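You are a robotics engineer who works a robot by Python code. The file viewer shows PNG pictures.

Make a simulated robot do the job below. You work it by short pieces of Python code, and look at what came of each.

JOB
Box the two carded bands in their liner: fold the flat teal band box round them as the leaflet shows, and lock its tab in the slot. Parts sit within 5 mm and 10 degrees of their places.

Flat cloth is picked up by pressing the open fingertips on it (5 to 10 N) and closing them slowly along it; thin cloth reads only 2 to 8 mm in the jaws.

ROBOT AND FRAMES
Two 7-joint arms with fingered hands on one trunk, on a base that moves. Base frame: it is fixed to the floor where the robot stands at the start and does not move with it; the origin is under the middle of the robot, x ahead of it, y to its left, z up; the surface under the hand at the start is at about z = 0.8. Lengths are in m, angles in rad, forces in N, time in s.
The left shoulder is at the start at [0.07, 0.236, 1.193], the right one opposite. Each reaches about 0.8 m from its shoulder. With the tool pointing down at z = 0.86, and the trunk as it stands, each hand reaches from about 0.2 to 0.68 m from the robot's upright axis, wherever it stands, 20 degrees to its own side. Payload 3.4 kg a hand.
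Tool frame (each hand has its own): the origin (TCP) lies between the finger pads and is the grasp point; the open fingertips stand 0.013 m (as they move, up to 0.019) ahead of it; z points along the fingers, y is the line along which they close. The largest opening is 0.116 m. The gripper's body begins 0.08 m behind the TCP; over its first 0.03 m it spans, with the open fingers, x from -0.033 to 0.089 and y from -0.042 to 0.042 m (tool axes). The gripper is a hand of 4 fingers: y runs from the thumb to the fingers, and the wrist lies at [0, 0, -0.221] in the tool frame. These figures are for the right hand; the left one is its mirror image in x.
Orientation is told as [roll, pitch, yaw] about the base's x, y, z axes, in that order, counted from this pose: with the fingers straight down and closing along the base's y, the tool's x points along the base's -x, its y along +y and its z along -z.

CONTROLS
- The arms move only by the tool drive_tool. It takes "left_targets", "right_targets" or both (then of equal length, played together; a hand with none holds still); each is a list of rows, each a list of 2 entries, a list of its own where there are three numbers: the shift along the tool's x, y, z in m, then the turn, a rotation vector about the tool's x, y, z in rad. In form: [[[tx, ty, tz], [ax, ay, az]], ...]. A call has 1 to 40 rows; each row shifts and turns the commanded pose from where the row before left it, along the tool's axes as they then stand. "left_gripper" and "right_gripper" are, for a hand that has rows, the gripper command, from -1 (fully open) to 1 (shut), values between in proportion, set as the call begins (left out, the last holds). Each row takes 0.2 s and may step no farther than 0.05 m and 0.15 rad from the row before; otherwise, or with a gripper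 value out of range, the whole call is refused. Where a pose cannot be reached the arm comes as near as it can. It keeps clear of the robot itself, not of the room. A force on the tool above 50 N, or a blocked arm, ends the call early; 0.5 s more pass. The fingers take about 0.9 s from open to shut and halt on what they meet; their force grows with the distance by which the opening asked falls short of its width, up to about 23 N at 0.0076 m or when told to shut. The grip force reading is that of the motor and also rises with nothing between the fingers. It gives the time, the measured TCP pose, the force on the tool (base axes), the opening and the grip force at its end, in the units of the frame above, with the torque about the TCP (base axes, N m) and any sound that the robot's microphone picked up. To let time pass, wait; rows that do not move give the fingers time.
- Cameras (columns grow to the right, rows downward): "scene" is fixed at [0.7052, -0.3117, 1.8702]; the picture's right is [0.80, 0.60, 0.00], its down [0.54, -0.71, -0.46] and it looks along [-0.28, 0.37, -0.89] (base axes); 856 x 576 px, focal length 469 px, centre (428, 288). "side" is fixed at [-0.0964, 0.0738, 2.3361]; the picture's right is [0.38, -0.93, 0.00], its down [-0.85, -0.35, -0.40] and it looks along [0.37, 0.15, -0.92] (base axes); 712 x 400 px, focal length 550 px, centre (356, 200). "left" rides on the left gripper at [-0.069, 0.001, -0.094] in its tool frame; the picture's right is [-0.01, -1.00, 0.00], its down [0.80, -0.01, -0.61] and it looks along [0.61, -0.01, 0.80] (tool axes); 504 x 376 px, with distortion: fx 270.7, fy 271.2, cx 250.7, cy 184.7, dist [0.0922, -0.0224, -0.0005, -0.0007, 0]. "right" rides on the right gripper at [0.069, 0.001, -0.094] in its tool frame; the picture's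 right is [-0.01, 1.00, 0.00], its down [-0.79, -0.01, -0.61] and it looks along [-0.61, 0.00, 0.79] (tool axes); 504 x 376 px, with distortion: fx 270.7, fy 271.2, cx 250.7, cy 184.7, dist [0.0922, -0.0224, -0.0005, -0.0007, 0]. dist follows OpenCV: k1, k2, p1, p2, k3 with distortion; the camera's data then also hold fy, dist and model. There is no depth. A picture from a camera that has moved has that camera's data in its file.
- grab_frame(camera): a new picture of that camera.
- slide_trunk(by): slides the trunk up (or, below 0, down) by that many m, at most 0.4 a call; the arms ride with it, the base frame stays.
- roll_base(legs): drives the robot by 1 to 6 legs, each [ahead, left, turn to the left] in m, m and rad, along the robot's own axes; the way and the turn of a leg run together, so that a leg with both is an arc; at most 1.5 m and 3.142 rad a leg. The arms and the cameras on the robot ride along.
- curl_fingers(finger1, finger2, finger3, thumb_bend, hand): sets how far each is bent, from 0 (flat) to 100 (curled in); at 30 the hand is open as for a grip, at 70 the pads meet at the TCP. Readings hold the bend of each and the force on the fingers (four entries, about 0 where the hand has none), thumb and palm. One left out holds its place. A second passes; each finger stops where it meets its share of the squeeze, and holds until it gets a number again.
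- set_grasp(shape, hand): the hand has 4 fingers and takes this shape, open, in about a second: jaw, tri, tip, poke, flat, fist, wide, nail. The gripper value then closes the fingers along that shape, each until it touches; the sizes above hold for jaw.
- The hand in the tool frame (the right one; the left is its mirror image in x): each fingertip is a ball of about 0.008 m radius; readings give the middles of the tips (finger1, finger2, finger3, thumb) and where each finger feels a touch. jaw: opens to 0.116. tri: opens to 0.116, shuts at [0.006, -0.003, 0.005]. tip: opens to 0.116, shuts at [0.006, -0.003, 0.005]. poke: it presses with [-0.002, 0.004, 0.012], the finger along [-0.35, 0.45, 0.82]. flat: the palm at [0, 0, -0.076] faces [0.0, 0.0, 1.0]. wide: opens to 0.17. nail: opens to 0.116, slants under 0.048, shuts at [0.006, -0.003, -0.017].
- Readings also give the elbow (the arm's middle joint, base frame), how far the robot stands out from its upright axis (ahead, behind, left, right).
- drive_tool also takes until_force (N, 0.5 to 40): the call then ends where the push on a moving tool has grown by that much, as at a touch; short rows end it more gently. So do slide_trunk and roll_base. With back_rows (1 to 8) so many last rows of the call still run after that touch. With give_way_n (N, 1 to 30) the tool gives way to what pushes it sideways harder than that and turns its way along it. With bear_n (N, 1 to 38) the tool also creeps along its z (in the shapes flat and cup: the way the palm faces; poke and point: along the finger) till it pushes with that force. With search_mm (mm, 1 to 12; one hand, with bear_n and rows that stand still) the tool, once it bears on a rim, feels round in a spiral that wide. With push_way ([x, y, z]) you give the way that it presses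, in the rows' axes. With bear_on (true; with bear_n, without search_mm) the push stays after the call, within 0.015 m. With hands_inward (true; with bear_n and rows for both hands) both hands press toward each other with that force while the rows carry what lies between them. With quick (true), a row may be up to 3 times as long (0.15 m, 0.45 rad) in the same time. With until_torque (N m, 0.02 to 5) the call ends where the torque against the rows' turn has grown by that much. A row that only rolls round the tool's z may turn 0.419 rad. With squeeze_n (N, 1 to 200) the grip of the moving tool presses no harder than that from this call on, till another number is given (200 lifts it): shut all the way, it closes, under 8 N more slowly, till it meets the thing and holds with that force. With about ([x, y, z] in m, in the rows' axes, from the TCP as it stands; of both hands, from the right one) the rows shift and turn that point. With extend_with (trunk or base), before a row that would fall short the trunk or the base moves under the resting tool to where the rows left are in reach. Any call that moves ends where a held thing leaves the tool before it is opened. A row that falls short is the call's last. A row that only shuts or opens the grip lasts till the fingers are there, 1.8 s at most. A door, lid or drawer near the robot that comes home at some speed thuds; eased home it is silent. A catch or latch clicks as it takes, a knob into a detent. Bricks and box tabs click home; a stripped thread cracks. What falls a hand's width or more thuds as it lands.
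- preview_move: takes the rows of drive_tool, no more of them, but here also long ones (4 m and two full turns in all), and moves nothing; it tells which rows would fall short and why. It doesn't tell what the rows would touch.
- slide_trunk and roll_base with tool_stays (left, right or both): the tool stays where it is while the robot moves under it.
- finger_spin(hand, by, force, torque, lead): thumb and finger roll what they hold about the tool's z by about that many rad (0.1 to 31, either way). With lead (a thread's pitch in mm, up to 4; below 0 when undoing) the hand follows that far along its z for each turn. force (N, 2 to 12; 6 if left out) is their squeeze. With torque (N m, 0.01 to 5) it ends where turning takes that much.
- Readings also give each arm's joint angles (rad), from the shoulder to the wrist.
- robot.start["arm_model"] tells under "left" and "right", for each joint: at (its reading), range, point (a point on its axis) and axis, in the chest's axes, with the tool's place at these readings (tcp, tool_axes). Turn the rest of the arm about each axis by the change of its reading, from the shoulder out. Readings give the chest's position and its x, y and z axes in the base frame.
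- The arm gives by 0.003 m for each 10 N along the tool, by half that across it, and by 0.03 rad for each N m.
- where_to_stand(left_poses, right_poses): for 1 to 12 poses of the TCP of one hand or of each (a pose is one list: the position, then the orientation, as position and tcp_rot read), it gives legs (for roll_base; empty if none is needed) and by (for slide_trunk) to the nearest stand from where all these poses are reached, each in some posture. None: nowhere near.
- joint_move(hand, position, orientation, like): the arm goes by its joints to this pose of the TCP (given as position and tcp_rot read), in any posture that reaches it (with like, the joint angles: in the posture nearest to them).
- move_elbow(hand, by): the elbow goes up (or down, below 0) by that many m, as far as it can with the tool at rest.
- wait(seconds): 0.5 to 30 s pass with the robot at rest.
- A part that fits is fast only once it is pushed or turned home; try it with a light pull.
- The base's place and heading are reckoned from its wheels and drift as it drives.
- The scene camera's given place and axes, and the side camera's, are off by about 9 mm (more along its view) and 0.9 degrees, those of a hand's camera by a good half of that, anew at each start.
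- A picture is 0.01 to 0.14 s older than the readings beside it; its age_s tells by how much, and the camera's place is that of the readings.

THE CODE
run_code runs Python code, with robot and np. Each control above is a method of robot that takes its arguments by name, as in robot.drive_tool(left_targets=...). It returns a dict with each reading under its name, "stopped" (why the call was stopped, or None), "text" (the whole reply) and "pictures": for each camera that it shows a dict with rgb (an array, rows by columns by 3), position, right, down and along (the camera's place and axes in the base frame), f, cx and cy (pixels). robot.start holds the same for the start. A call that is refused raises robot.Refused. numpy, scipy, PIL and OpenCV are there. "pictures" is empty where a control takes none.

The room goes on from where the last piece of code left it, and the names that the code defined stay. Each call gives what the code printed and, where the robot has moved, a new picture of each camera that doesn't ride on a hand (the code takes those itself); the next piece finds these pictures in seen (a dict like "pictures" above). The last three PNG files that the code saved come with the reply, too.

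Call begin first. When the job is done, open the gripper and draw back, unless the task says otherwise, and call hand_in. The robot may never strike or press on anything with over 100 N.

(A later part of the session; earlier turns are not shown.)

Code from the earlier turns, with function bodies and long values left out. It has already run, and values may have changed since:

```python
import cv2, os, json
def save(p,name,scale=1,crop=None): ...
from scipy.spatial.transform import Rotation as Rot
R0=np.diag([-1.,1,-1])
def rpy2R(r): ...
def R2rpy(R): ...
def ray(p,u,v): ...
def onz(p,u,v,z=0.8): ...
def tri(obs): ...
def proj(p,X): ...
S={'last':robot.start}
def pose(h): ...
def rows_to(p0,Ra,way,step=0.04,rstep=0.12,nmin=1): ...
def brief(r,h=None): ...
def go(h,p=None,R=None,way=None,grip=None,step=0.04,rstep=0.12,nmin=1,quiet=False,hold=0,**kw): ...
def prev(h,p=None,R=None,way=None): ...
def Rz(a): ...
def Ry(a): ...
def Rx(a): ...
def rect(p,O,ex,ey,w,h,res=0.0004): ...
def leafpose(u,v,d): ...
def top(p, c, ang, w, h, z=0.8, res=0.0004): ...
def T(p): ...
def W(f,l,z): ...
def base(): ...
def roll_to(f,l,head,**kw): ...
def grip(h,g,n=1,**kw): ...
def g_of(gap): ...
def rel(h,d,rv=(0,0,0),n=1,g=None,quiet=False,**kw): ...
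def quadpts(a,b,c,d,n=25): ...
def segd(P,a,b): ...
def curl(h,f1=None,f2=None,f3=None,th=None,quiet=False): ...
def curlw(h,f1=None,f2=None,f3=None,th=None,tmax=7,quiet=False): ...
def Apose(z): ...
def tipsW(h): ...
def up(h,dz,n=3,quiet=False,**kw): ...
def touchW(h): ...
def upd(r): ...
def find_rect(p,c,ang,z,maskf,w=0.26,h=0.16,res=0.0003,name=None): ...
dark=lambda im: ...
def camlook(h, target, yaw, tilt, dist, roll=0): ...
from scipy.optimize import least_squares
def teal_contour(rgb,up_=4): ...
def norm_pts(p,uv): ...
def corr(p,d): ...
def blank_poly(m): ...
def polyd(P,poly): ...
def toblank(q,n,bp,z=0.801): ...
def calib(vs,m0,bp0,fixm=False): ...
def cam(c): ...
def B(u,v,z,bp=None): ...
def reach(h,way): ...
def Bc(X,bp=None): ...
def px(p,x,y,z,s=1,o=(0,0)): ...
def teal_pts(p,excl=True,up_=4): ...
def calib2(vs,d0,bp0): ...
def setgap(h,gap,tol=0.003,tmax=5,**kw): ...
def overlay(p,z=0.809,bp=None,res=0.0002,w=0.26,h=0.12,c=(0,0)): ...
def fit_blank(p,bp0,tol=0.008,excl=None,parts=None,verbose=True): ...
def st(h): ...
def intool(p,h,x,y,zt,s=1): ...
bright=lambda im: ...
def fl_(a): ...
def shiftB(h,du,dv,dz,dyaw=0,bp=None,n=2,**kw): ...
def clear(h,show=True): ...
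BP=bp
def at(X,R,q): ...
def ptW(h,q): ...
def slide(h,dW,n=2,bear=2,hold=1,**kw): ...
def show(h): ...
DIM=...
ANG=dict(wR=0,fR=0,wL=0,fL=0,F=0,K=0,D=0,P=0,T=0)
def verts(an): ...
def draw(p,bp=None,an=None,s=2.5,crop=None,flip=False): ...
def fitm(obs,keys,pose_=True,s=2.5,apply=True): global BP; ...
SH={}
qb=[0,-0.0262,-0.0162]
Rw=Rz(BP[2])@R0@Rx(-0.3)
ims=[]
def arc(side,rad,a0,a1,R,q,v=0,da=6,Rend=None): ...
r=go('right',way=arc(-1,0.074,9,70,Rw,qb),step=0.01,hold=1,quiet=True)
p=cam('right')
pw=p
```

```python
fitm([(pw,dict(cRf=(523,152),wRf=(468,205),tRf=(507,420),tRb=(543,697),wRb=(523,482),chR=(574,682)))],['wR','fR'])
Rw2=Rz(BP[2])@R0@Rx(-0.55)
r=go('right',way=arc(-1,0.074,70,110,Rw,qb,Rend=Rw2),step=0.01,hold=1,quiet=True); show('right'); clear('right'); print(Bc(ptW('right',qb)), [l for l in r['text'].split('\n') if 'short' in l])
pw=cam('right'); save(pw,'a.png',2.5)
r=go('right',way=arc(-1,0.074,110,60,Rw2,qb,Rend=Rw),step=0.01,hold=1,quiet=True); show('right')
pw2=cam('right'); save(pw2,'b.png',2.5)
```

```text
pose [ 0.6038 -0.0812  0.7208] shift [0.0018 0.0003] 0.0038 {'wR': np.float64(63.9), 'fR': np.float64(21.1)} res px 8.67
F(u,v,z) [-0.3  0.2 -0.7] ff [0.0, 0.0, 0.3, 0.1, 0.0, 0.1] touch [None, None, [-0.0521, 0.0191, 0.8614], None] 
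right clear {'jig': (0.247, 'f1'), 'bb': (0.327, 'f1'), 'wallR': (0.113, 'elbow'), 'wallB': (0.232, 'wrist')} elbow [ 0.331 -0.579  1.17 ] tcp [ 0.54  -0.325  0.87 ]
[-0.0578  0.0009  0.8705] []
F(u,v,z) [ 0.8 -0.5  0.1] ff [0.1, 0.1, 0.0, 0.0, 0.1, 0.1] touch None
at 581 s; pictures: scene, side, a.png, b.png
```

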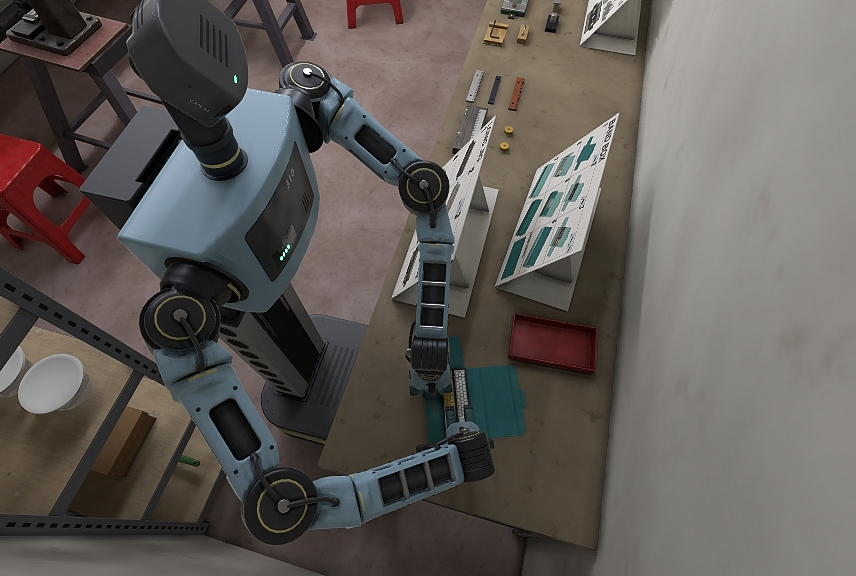

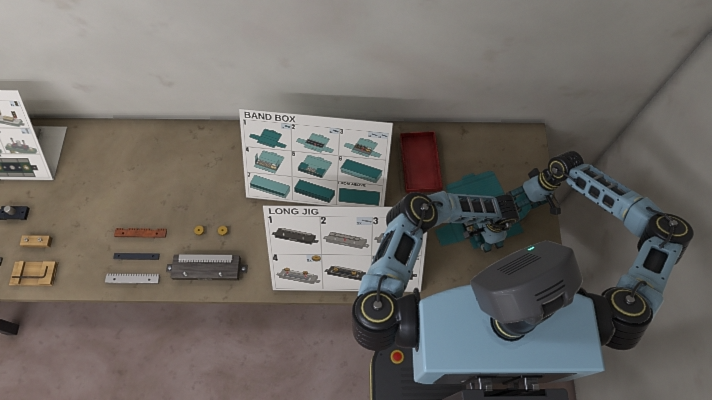

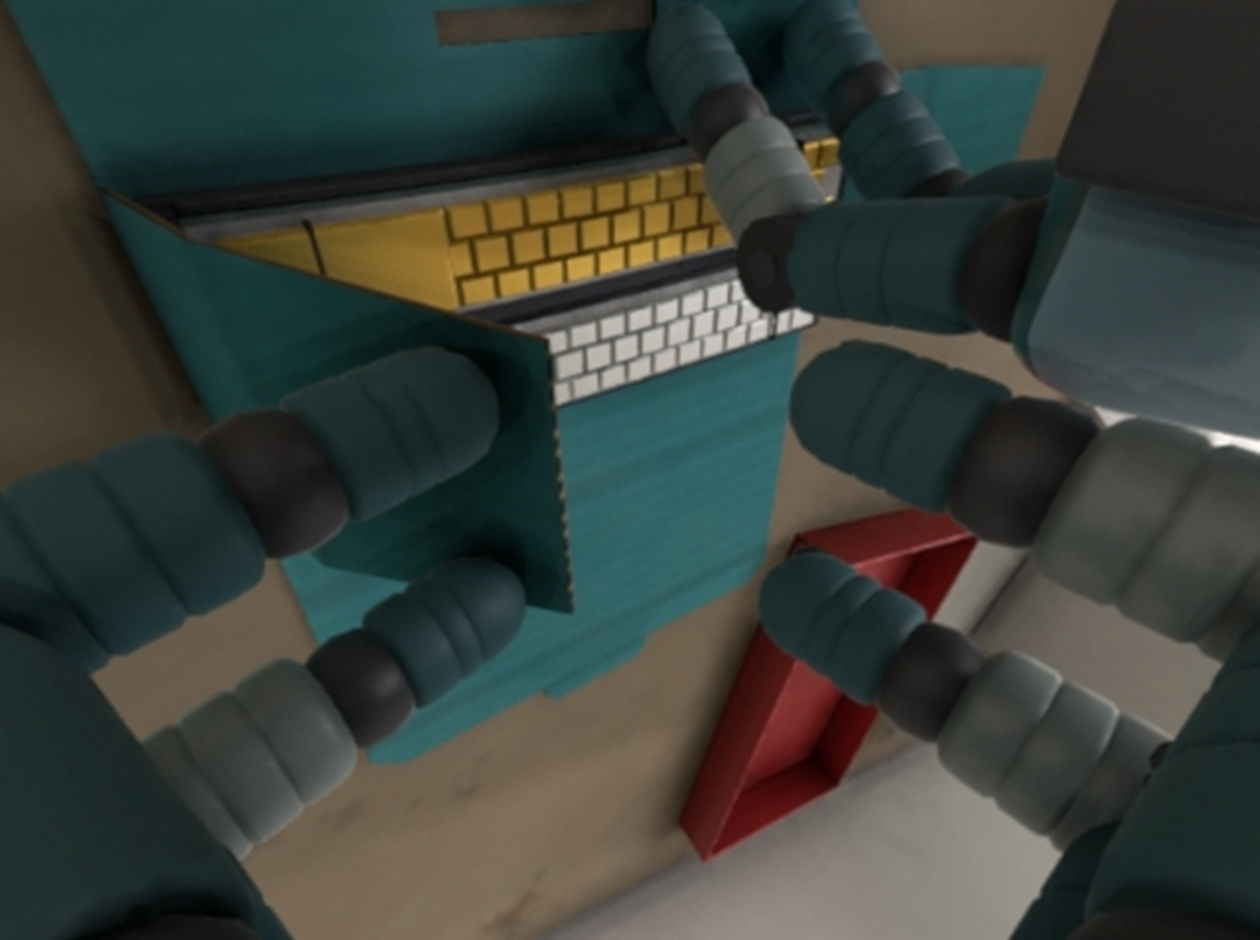

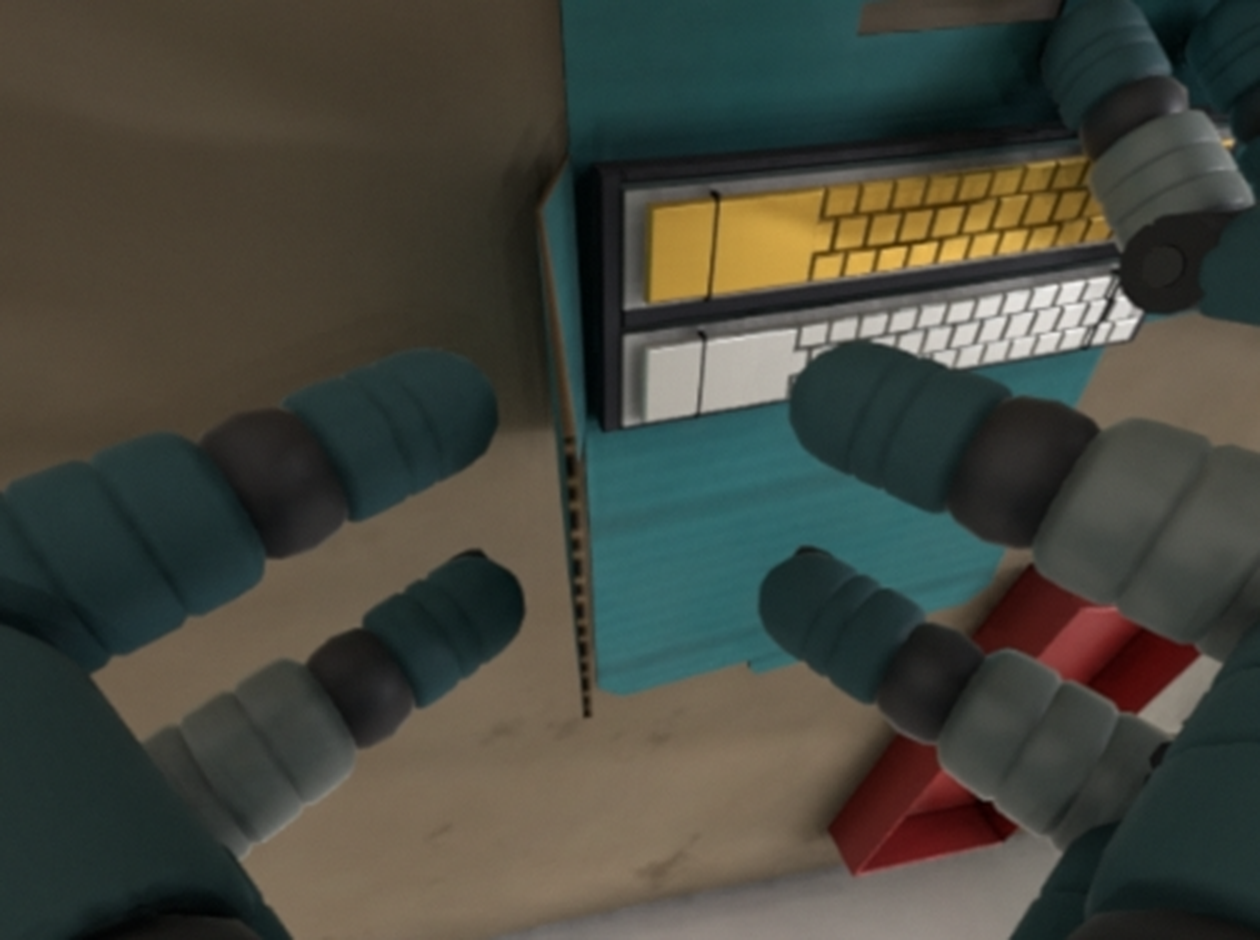

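```python
def fitm(obs,keys,pose_=True,s=2.5,apply=True):
    global BP
    def un(x):
        an=dict(ANG); an.update(dict(zip(keys,x[3:]))); return (BP+x[:3]*[1e-3,1e-3,1e-2] if pose_ else BP),an
    def res(x):
        bp,an=un(x); V=verts(an); out=[x[:3]*0.02]
        for p,pts in obs:
            for k,(a,b) in pts.items(): out.append(proj(p,B(*V[k],bp))[0]-((np.array([a,b])+0.5)/s-0.5))
        return np.concatenate(out)
    r=least_squares(res,np.concatenate([np.zeros(3),[ANG[k] for k in keys]]),loss='soft_l1'); bp,an=un(r.x)
    names=[k for p,pts in obs for k in pts]
    print('pose',bp,'shift',Bc(np.array([bp[0],bp[1],0]))[:2],round(bp[2]-BP[2],4),{k:round(float(an[k]),1) for k in keys},'res',{n:e.round(1).tolist() for n,e in zip(names,r.fun[3:].reshape(-1,2)) if np.abs(e).max()>1.5})
    if apply: BP=bp; ANG.update(an)
ANG.update(wR=100,fR=30)
fitm([(pw,dict(cRf=(99,189),wRf=(187,237),tRf=(549,340),tRb=(573,611),chR=(366,758),s0R=(441,45),tLf=(1047,68)))],['wR','fR'])
save(draw(pw),'a.png')
ANG.update(wR=70,fR=10)
fitm([(pw2,dict(cRf=(568,156),wRf=(540,208),tRf=(569,438),tRb=(588,716),chR=(596,686),s0R=(858,34)))],['wR','fR'])
save(draw(pw2),'b.png')
```

```text
pose [ 0.6055 -0.081   0.7099] shift [-0.001   0.0014] -0.0108 {'wR': 105.1, 'fR': 24.1} res {'cRf': [0.5, -1.6]}
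pose [ 0.6052 -0.0814  0.7104] shift [-0.0001 -0.0004] 0.0005 {'wR': 68.2, 'fR': 12.9} res {'cRf': [0.8, -1.5]}
at 581 s; pictures: a.png, b.png
```

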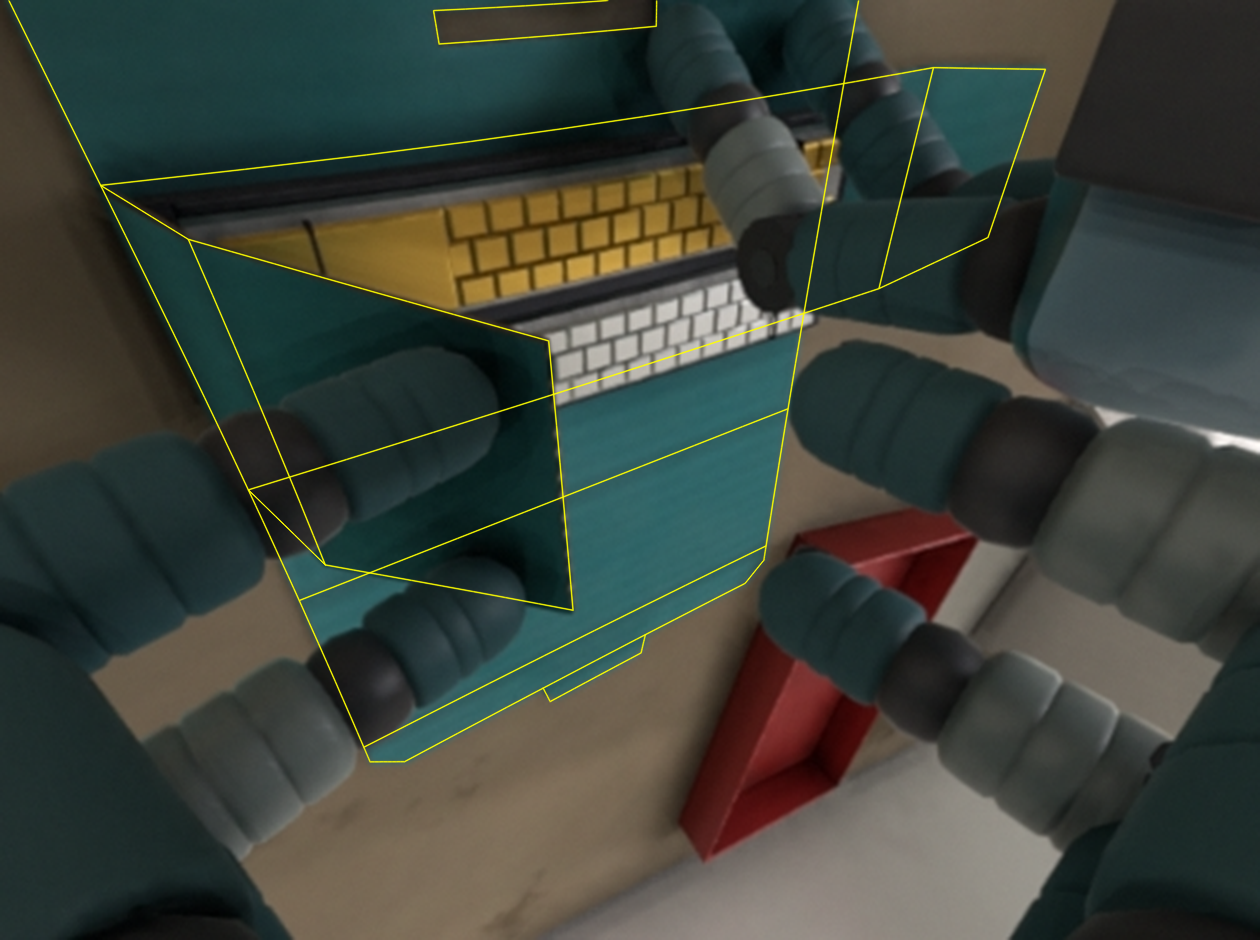

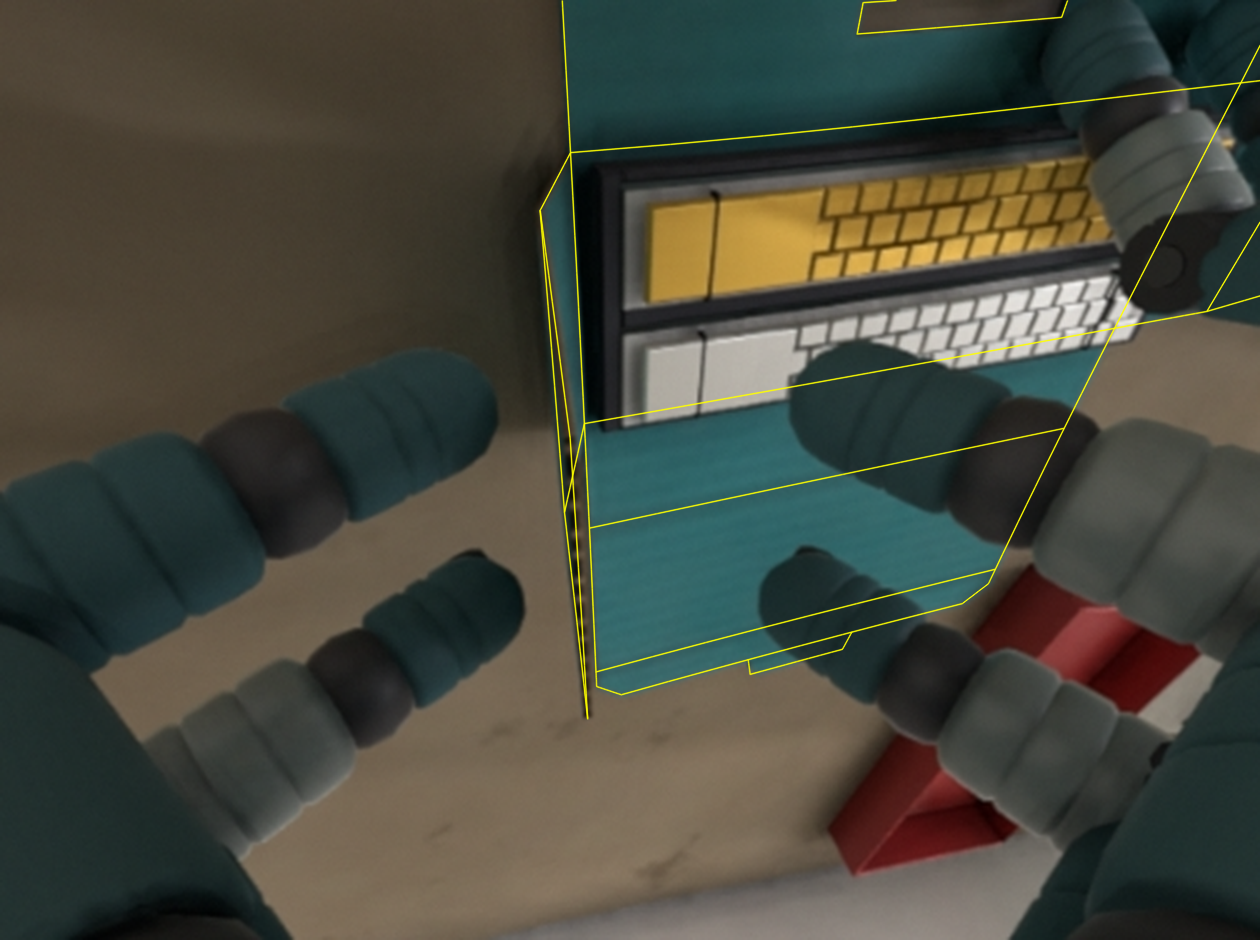

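```python
ps=robot.grab_frame(camera='scene')['pictures']['scene']; save(ps,'a.png',1.6)
pr=cam('right'); save(draw(pr),'b.png')
pl=cam('left'); save(draw(pl),'c.png')
print(S['last']['text'])
```

```text
t: 580.8
left_position: [0.5388, -0.082, 0.8158]
left_tcp_rot: [-0.003, -0.001, 2.282]
left_contact_force: [0.7, 0.0, 6.6]
left_still pressing with: 6
left_torque: [-0.02, -0.02, 0.07]
left_finger_gap: 0.0039
left_finger_force: 0.0
left_shape: jaw
left_bend: [70.0, 69.0, 69.0, 68.0]
left_finger forces: [2.2, 1.5, 3.2, 0.0, 0.3, 0.1]
left_fingertips: [[-0.0194, 0.01, 0.0042], [0.019, 0.0101, 0.0048], [0.019, -0.0092, 0.0043], [-0.0191, -0.0094, 0.0044]]
left_touch: [[-0.018, 0.0096, 0.0145], [0.0187, 0.0108, 0.0145], [0.0177, -0.0104, 0.014], -]
left_joint angles: [1.292, -0.234, -2.084, 1.07, -1.618, 1.052, 1.719]
left_elbow: [0.3692, 0.1227, 1.1887]
right_position: [0.6612, -0.1478, 0.8573]
right_tcp_rot: [0.301, -0.004, 0.719]
right_contact_force: [-0.9, 0.3, 0.1]
right_torque: [0.01, 0.01, 0.01]
right_finger_gap: 0.0387
right_finger_force: 0.1
right_shape: nail
right_bend: [60.0, 60.0, 60.0, 48.0]
right_finger forces: [0.1, 0.1, 0.0, 0.0, 0.1, 0.1]
right_fingertips: [[0.0188, 0.027, -0.0162], [-0.0186, 0.0258, -0.0167], [-0.0192, -0.0262, -0.016], [0.0187, -0.026, -0.0159]]
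right_joint angles: [1.138, 0.803, -1.576, 1.381, -1.503, 1.134, 1.73]
right_elbow: [0.5246, -0.4185, 1.1845]
right joints allow a turn about the tool's z of: [1.222, -4.712]
trunk travel left (down, up): [-0.781, 0.159]
robot x, y, heading: [0.1296, -0.1307, 0.382]
stands out: [0.559, 0.263, 0.298, 0.478]
chest position: [0.1336, -0.1324, 1.2735]
chest axes: [[0.9284, 0.3716, -0.0025], [-0.3716, 0.9284, 0.0014], [0.0028, -0.0004, 1.0]]
at 581 s; pictures: a.png, b.png, c.png
```

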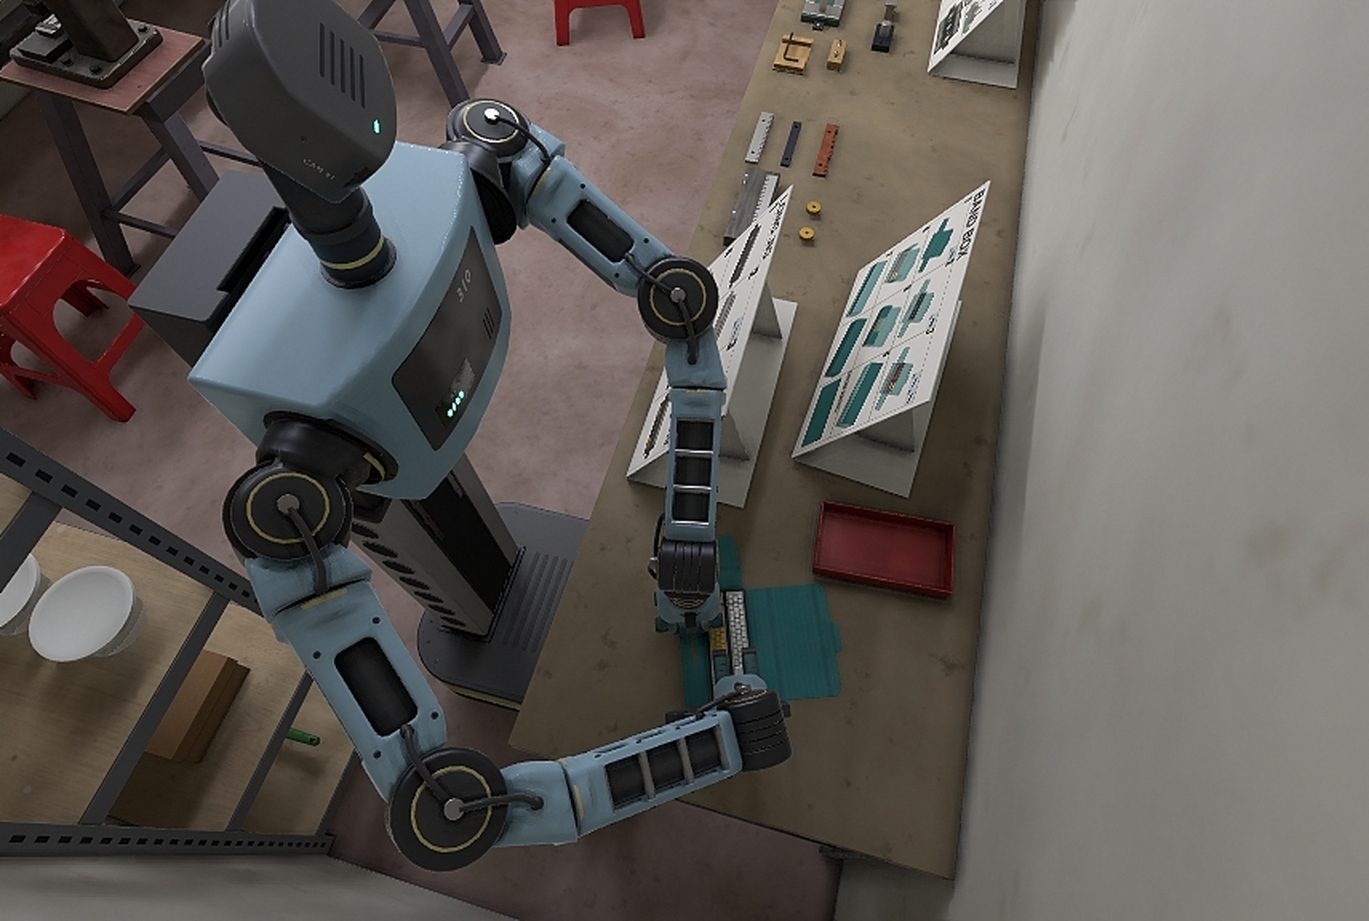

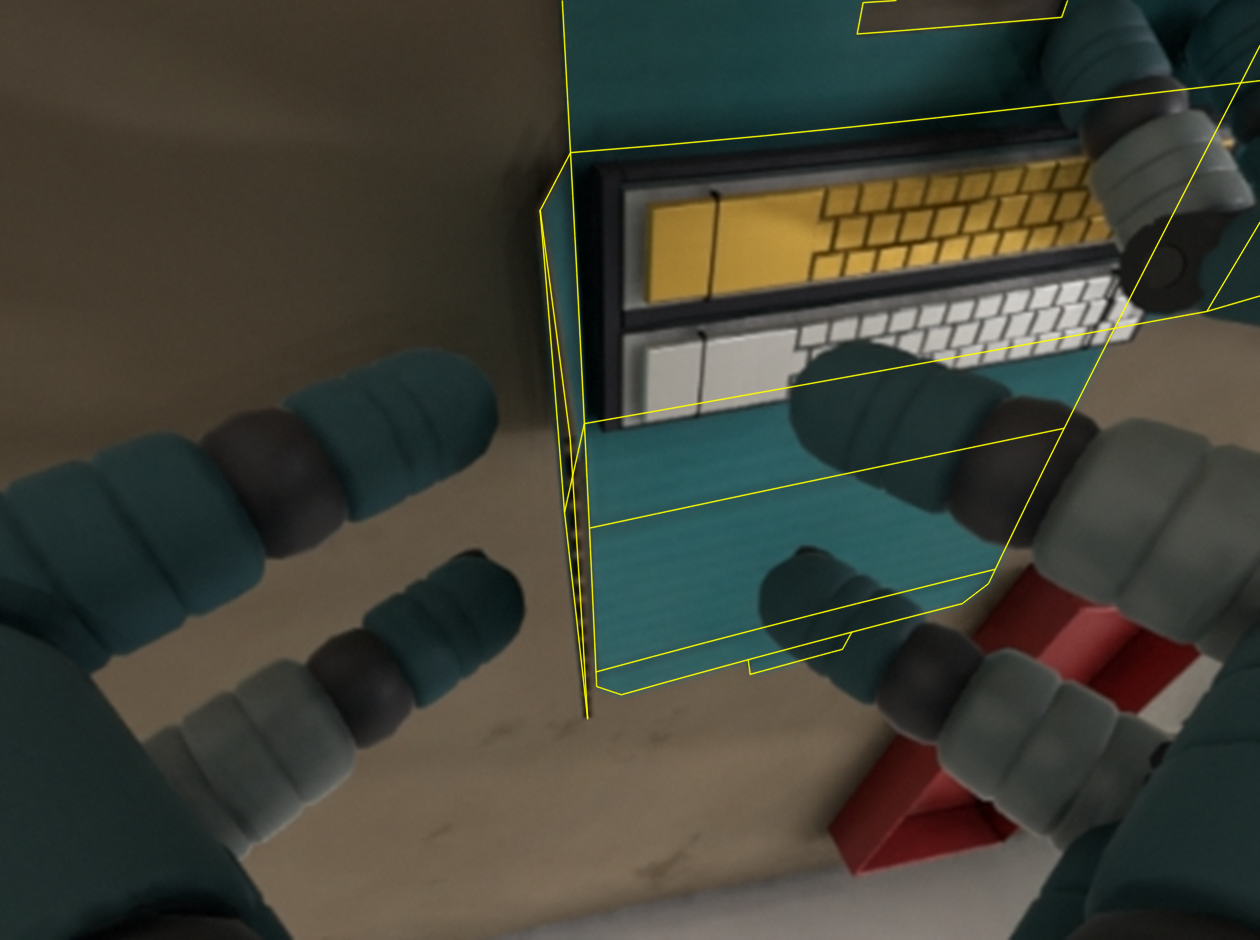

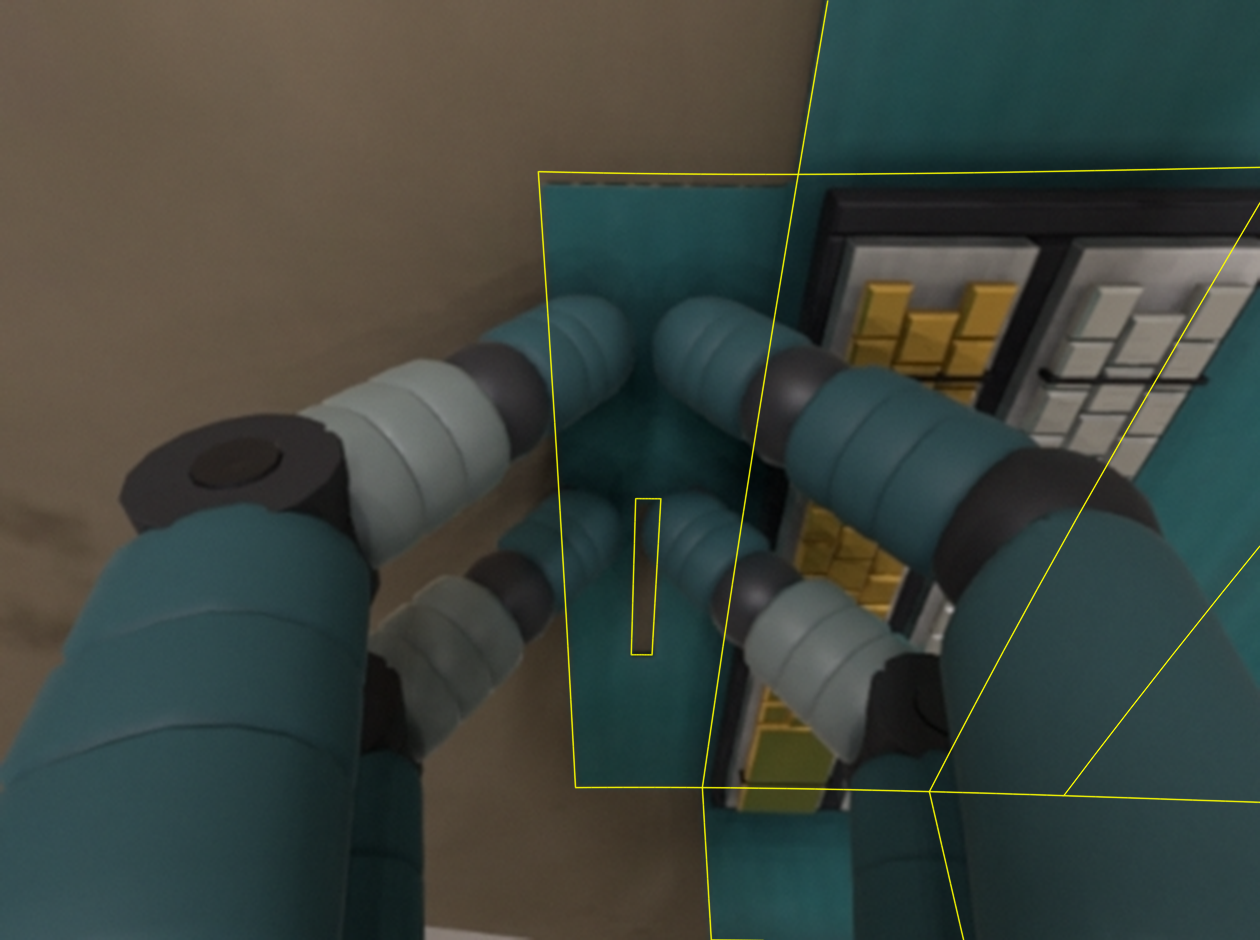

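```python
h='right'
Rend=Rz(BP[2])@R0@Rx(-0.55)
w1=arc(-1,0.074,60,110,Rw,qb,Rend=Rend)
r=go(h,way=w1,hold=2); show(h); clear(h)
p1=cam(h); 
r=upd(robot.wait(seconds=25)); show(h)
p2=cam(h)
w2=arc(-1,0.074,110,60,Rend,qb,Rend=Rw)
r=go(h,way=w2,hold=2); show(h)
p3=cam(h)
save(draw(p2,an={**ANG,'wR':105,'fR':24}),'a.png'); save(draw(p3),'b.png')
```

```text
R t 583.1 p [0.6217, -0.1011, 0.8697] rpy [0.545, 0.003, 0.708] F [0.3, -1.3, 0.4] gap 0.0387 gf 0.1 ff [0.0, 0.0, 0.4, 0.1, 0.1, 0.1]
F(u,v,z) [-1.2 -0.6  0.4] ff [0.0, 0.0, 0.4, 0.1, 0.1, 0.1] touch [None, None, [-0.0512, 0.0164, 0.8608], None] 
right clear {'jig': (0.247, 'f1'), 'bb': (0.328, 'f1'), 'wallR': (0.113, 'elbow'), 'wallB': (0.233, 'wrist')} elbow [ 0.33  -0.579  1.172] tcp [ 0.539 -0.325  0.87 ]
F(u,v,z) [ 0.1 -0.3  0.8] ff [0.0, 0.1, 0.1, 0.0, 0.0, 0.1] touch None 
R t 610.5 p [0.6625, -0.1487, 0.8565] rpy [0.305, -0.002, 0.716] F [-0.3, -0.4, -0.4] gap 0.0387 gf 0.1 ff [0.0, 0.0, 0.0, 0.0, 0.0, 0.0]
F(u,v,z) [-0.1 -0.5 -0.4] ff [0.0, 0.0, 0.0, 0.0, 0.0, 0.0] touch None
at 610 s; pictures: scene, side, a.png, b.png
```

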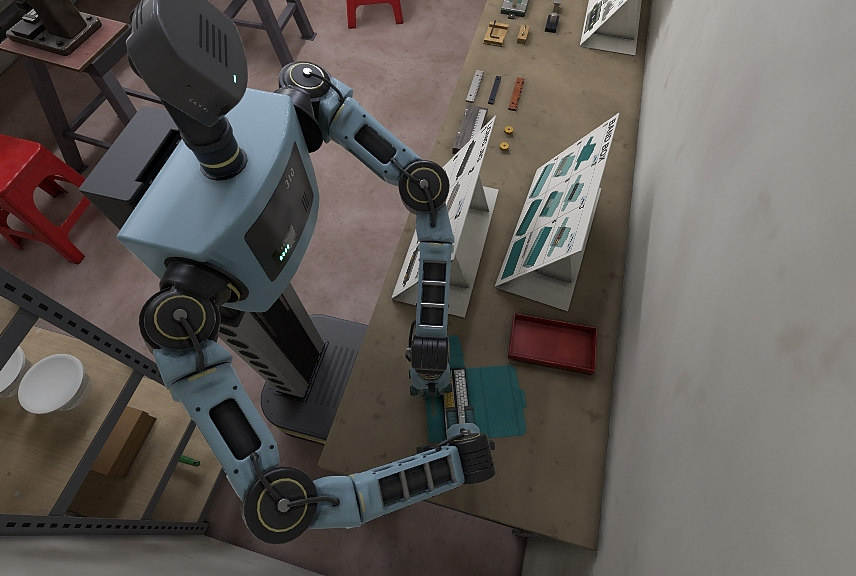

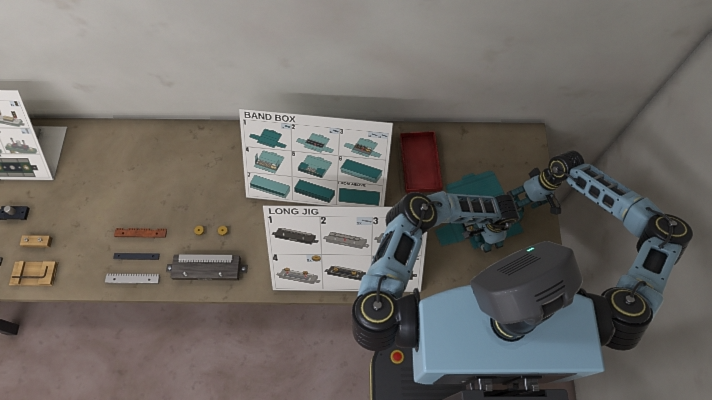

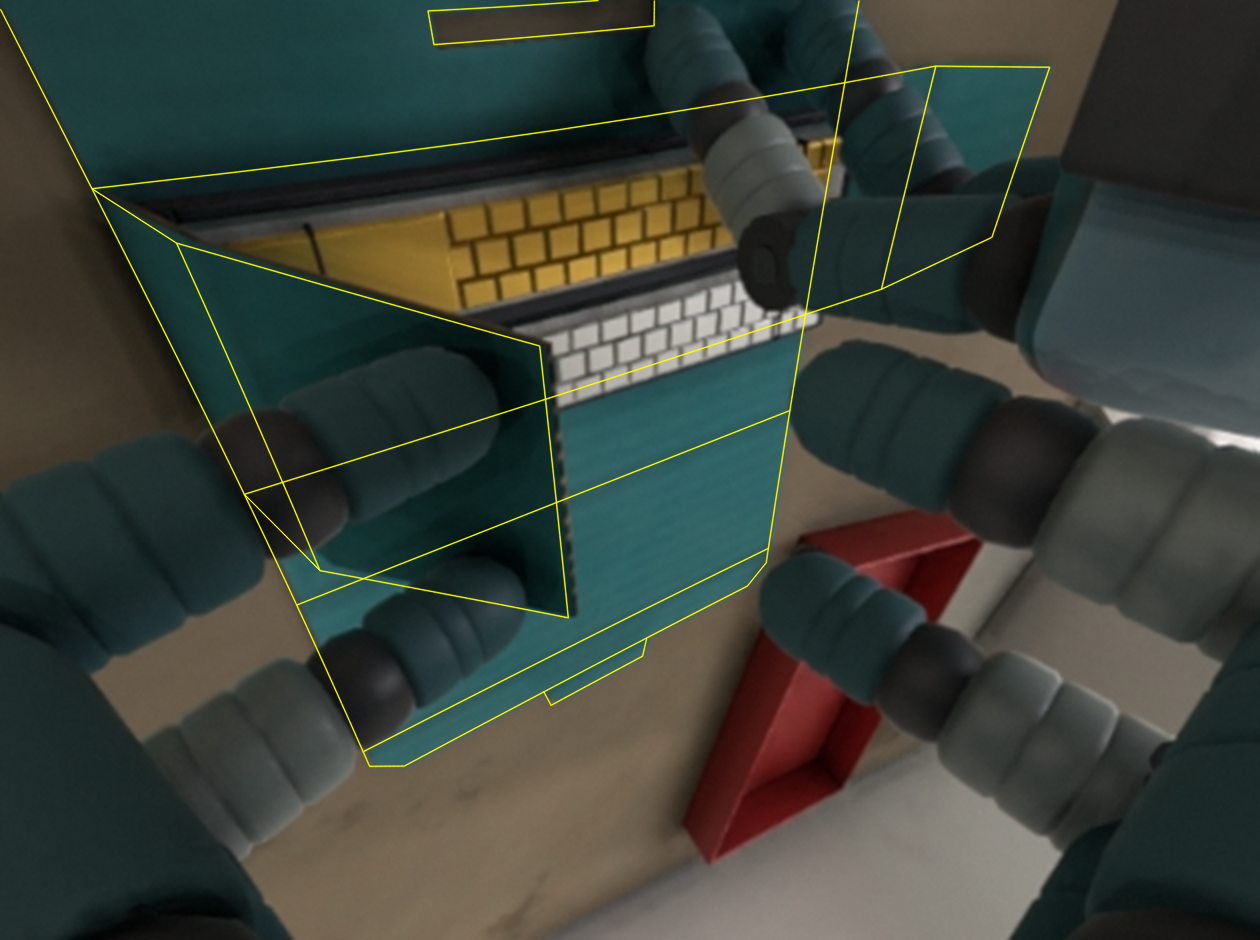

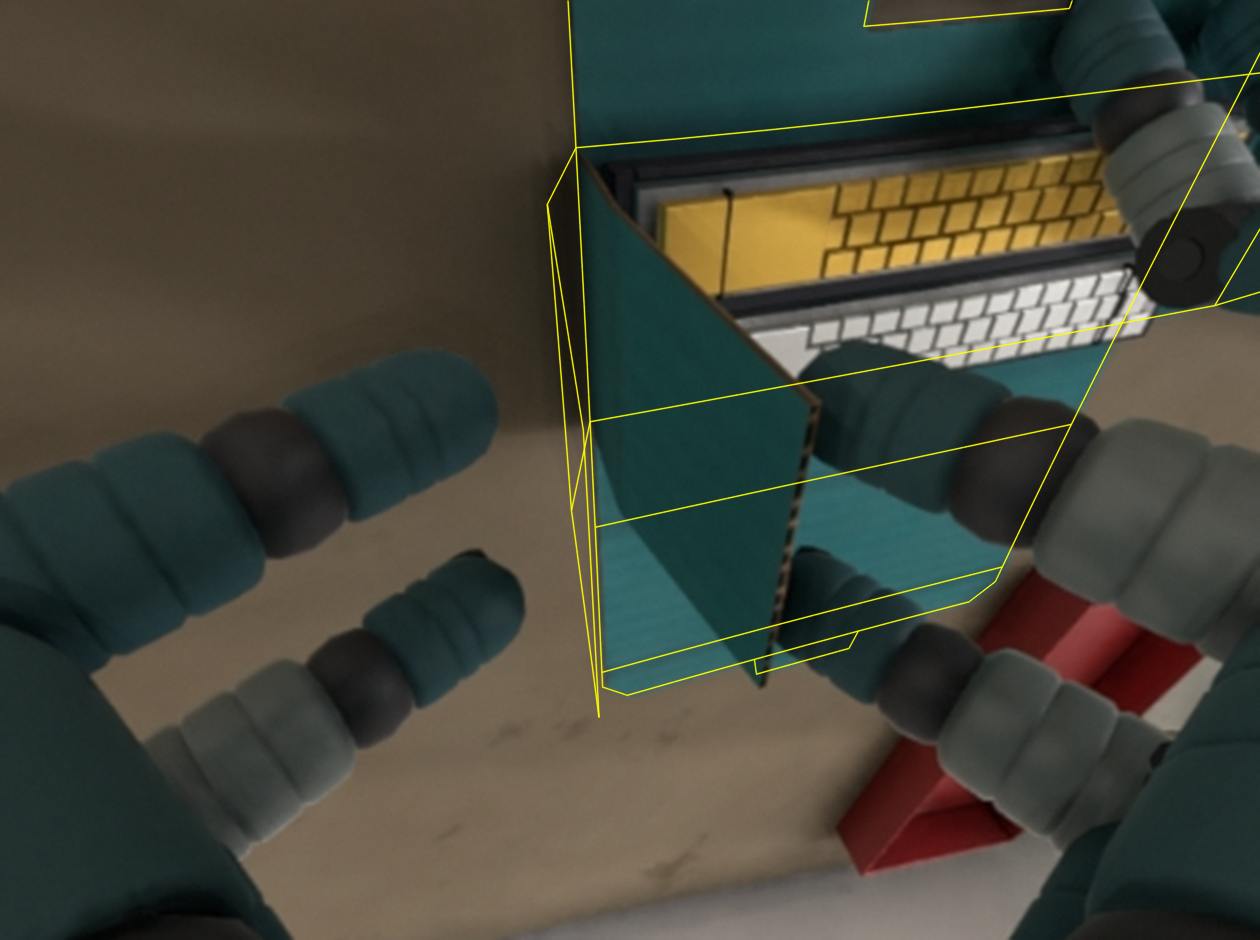

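```python
fitm([(p3,{'tRf':(818,403),'tRb':(764,686),'wRf':(610,203),'wRb':(620,512),'cRf':(584,148),'s0R':(866,27),'TR':(757,676)})],['wR','fR'],apply=False)
r=go(h,way=arc(-1,0.074,60,72,Rw,qb),hold=2); show(h)
p4=cam(h); save(draw(p4),'b.png')
```

```text
pose [ 0.6049 -0.0804  0.71  ] shift [0.001  0.0004] -0.0004 {'wR': 83.8, 'fR': 14.5} res {}
R t 611.3 p [0.6533, -0.1367, 0.8638] rpy [0.292, -0.001, 0.716] F [-0.3, -0.2, 0.3] gap 0.0387 gf 0.1 ff [0.1, 0.1, 0.0, 0.0, 0.0, 0.0]
F(u,v,z) [ 0.  -0.4  0.3] ff [0.1, 0.1, 0.0, 0.0, 0.0, 0.0] touch None
at 611 s; pictures: scene, side, b.png
```

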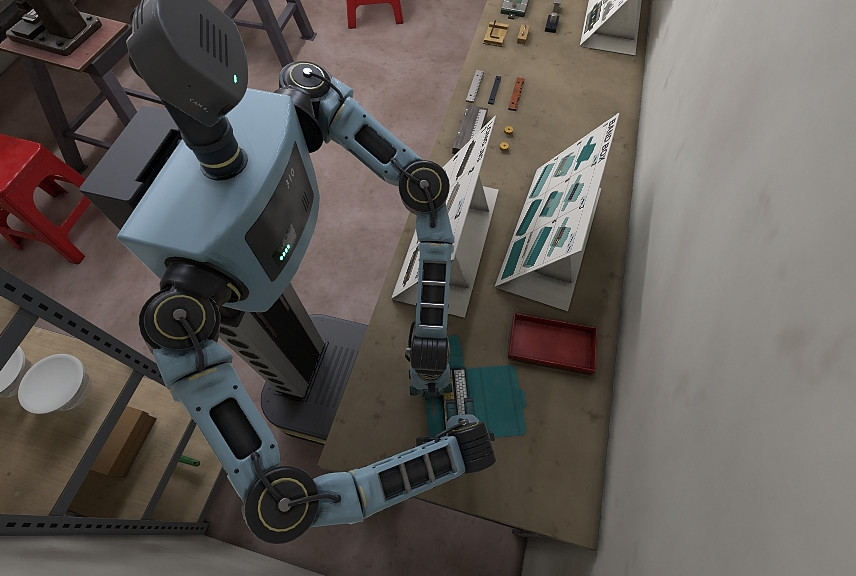

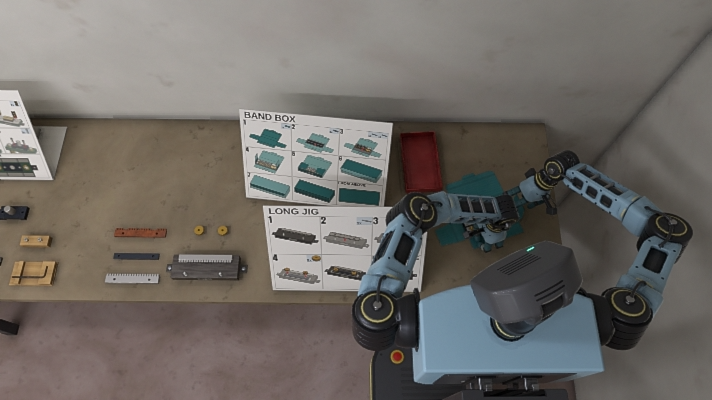

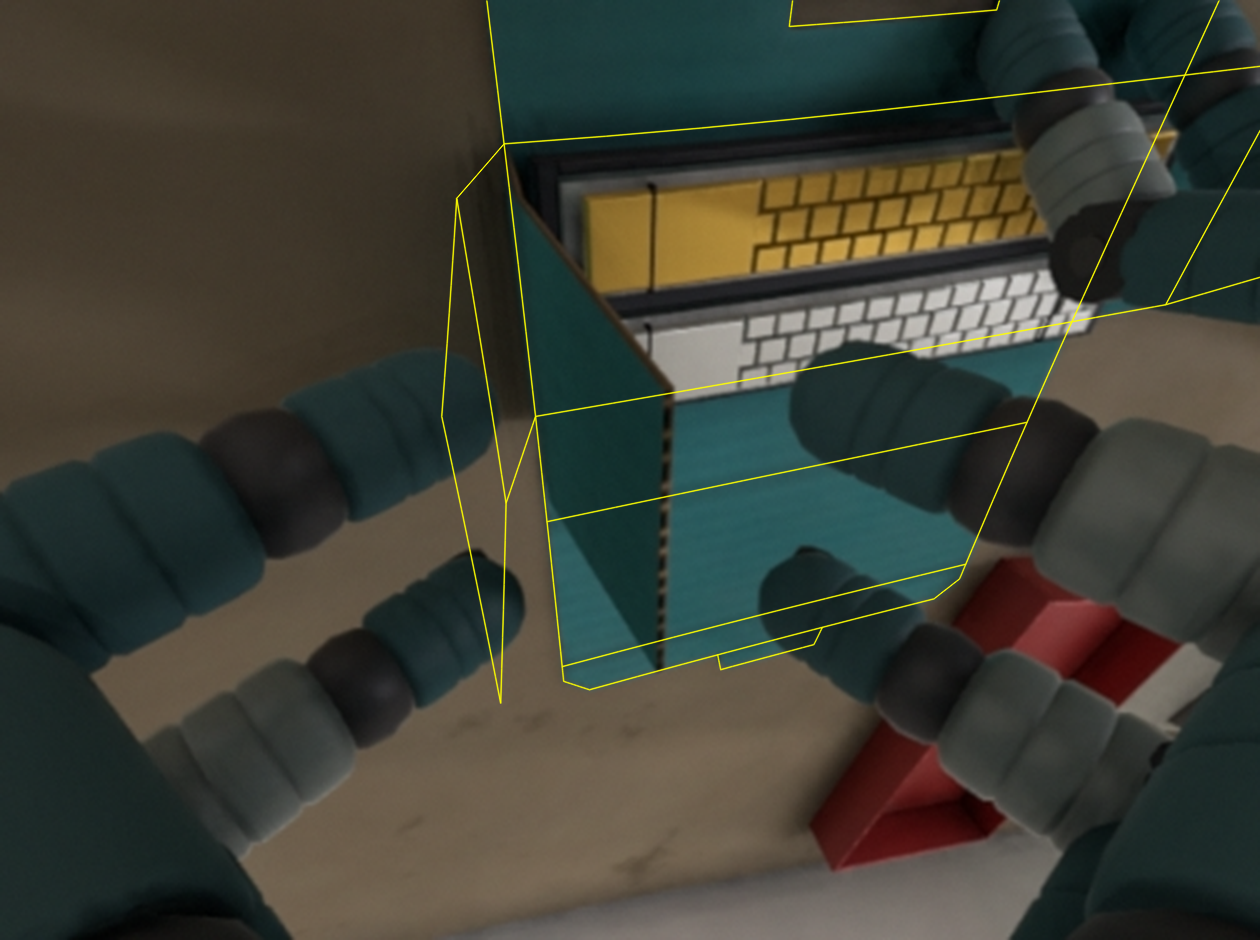

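```python
fitm([(p4,{'tRf':(670,390),'tRb':(660,670),'wRf':(521,197),'cRf':(508,146),'s0R':(790,26),'TR':(720,670)})],['wR','fR'],apply=True)
r=upd(robot.wait(seconds=30))
p5=cam(h); save(draw(p5),'b.png')
```

```text
pose [ 0.605  -0.0809  0.7086] shift [0.0005 0.0002] -0.0018 {'wR': 84.3, 'fR': 12.9} res {}
at 641 s; pictures: scene, side, b.png
```

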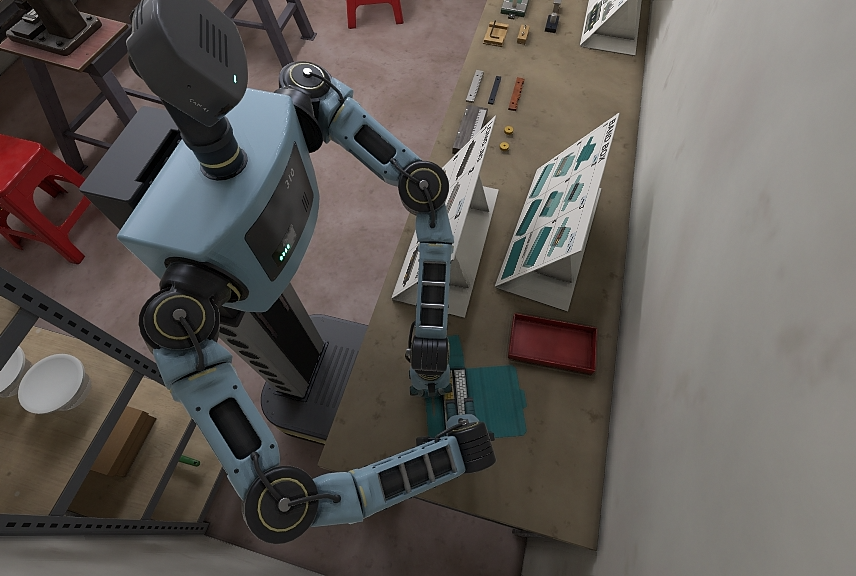

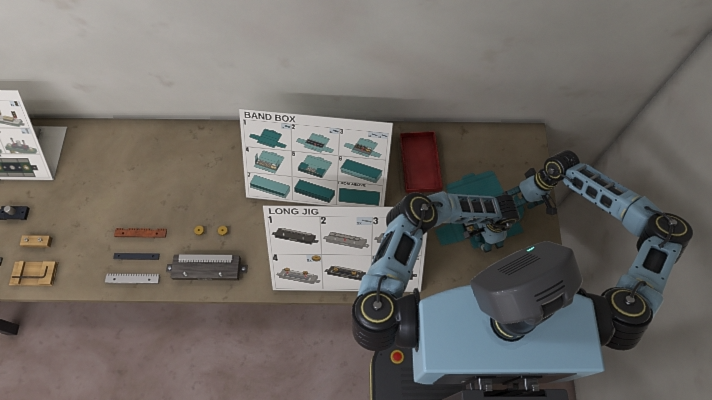

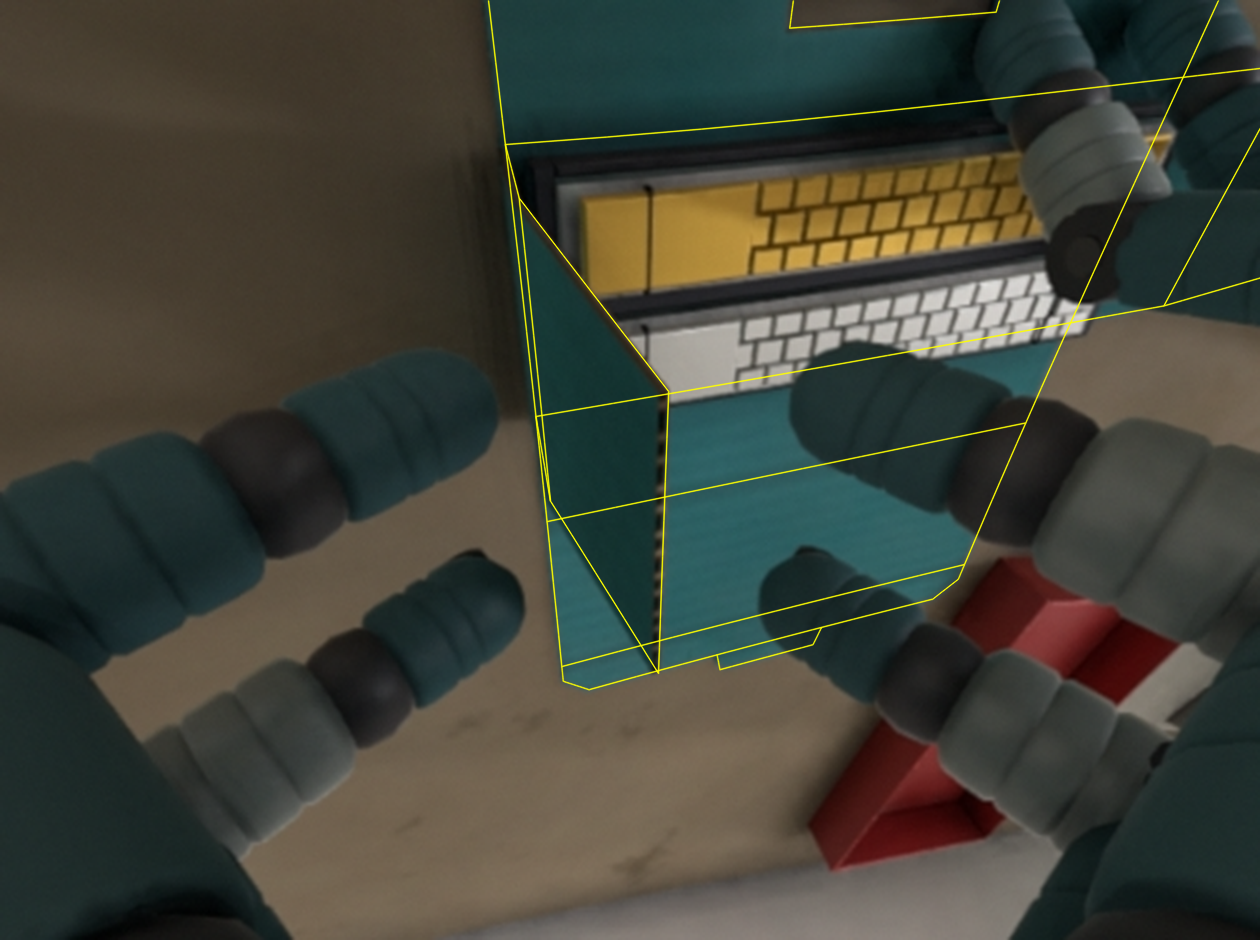

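```python
h='right'
up(h,0.07,n=3)
r=upd(robot.set_grasp(shape='jaw',hand=h)); clear(h)
Rh=Rz(BP[2]+np.pi)@R0
p,R=pose(h)
Rm=Rz(BP[2]+np.pi/2)@R0
way=[(B(-0.08,0.07,0.95),Rm),(B(-0.03,0.10,0.95),Rh)]
reach(h,way)
```

```text
R t 642.6 p [0.655, -0.137, 0.9328] rpy [0.292, -0.002, 0.716] F [0.1, 0.6, 0.9] gap 0.0387 gf 0.1 ff [0.1, 0.1, 0.0, 0.0, 0.0, 0.1]
right clear {'jig': (0.252, 'f0'), 'bb': (0.326, 'f1'), 'wallR': (0.092, 'elbow'), 'wallB': (0.232, 'wrist')} elbow [ 0.331 -0.6    1.214] tcp [ 0.557 -0.371  0.933]
at 643 s; pictures: scene, side
```

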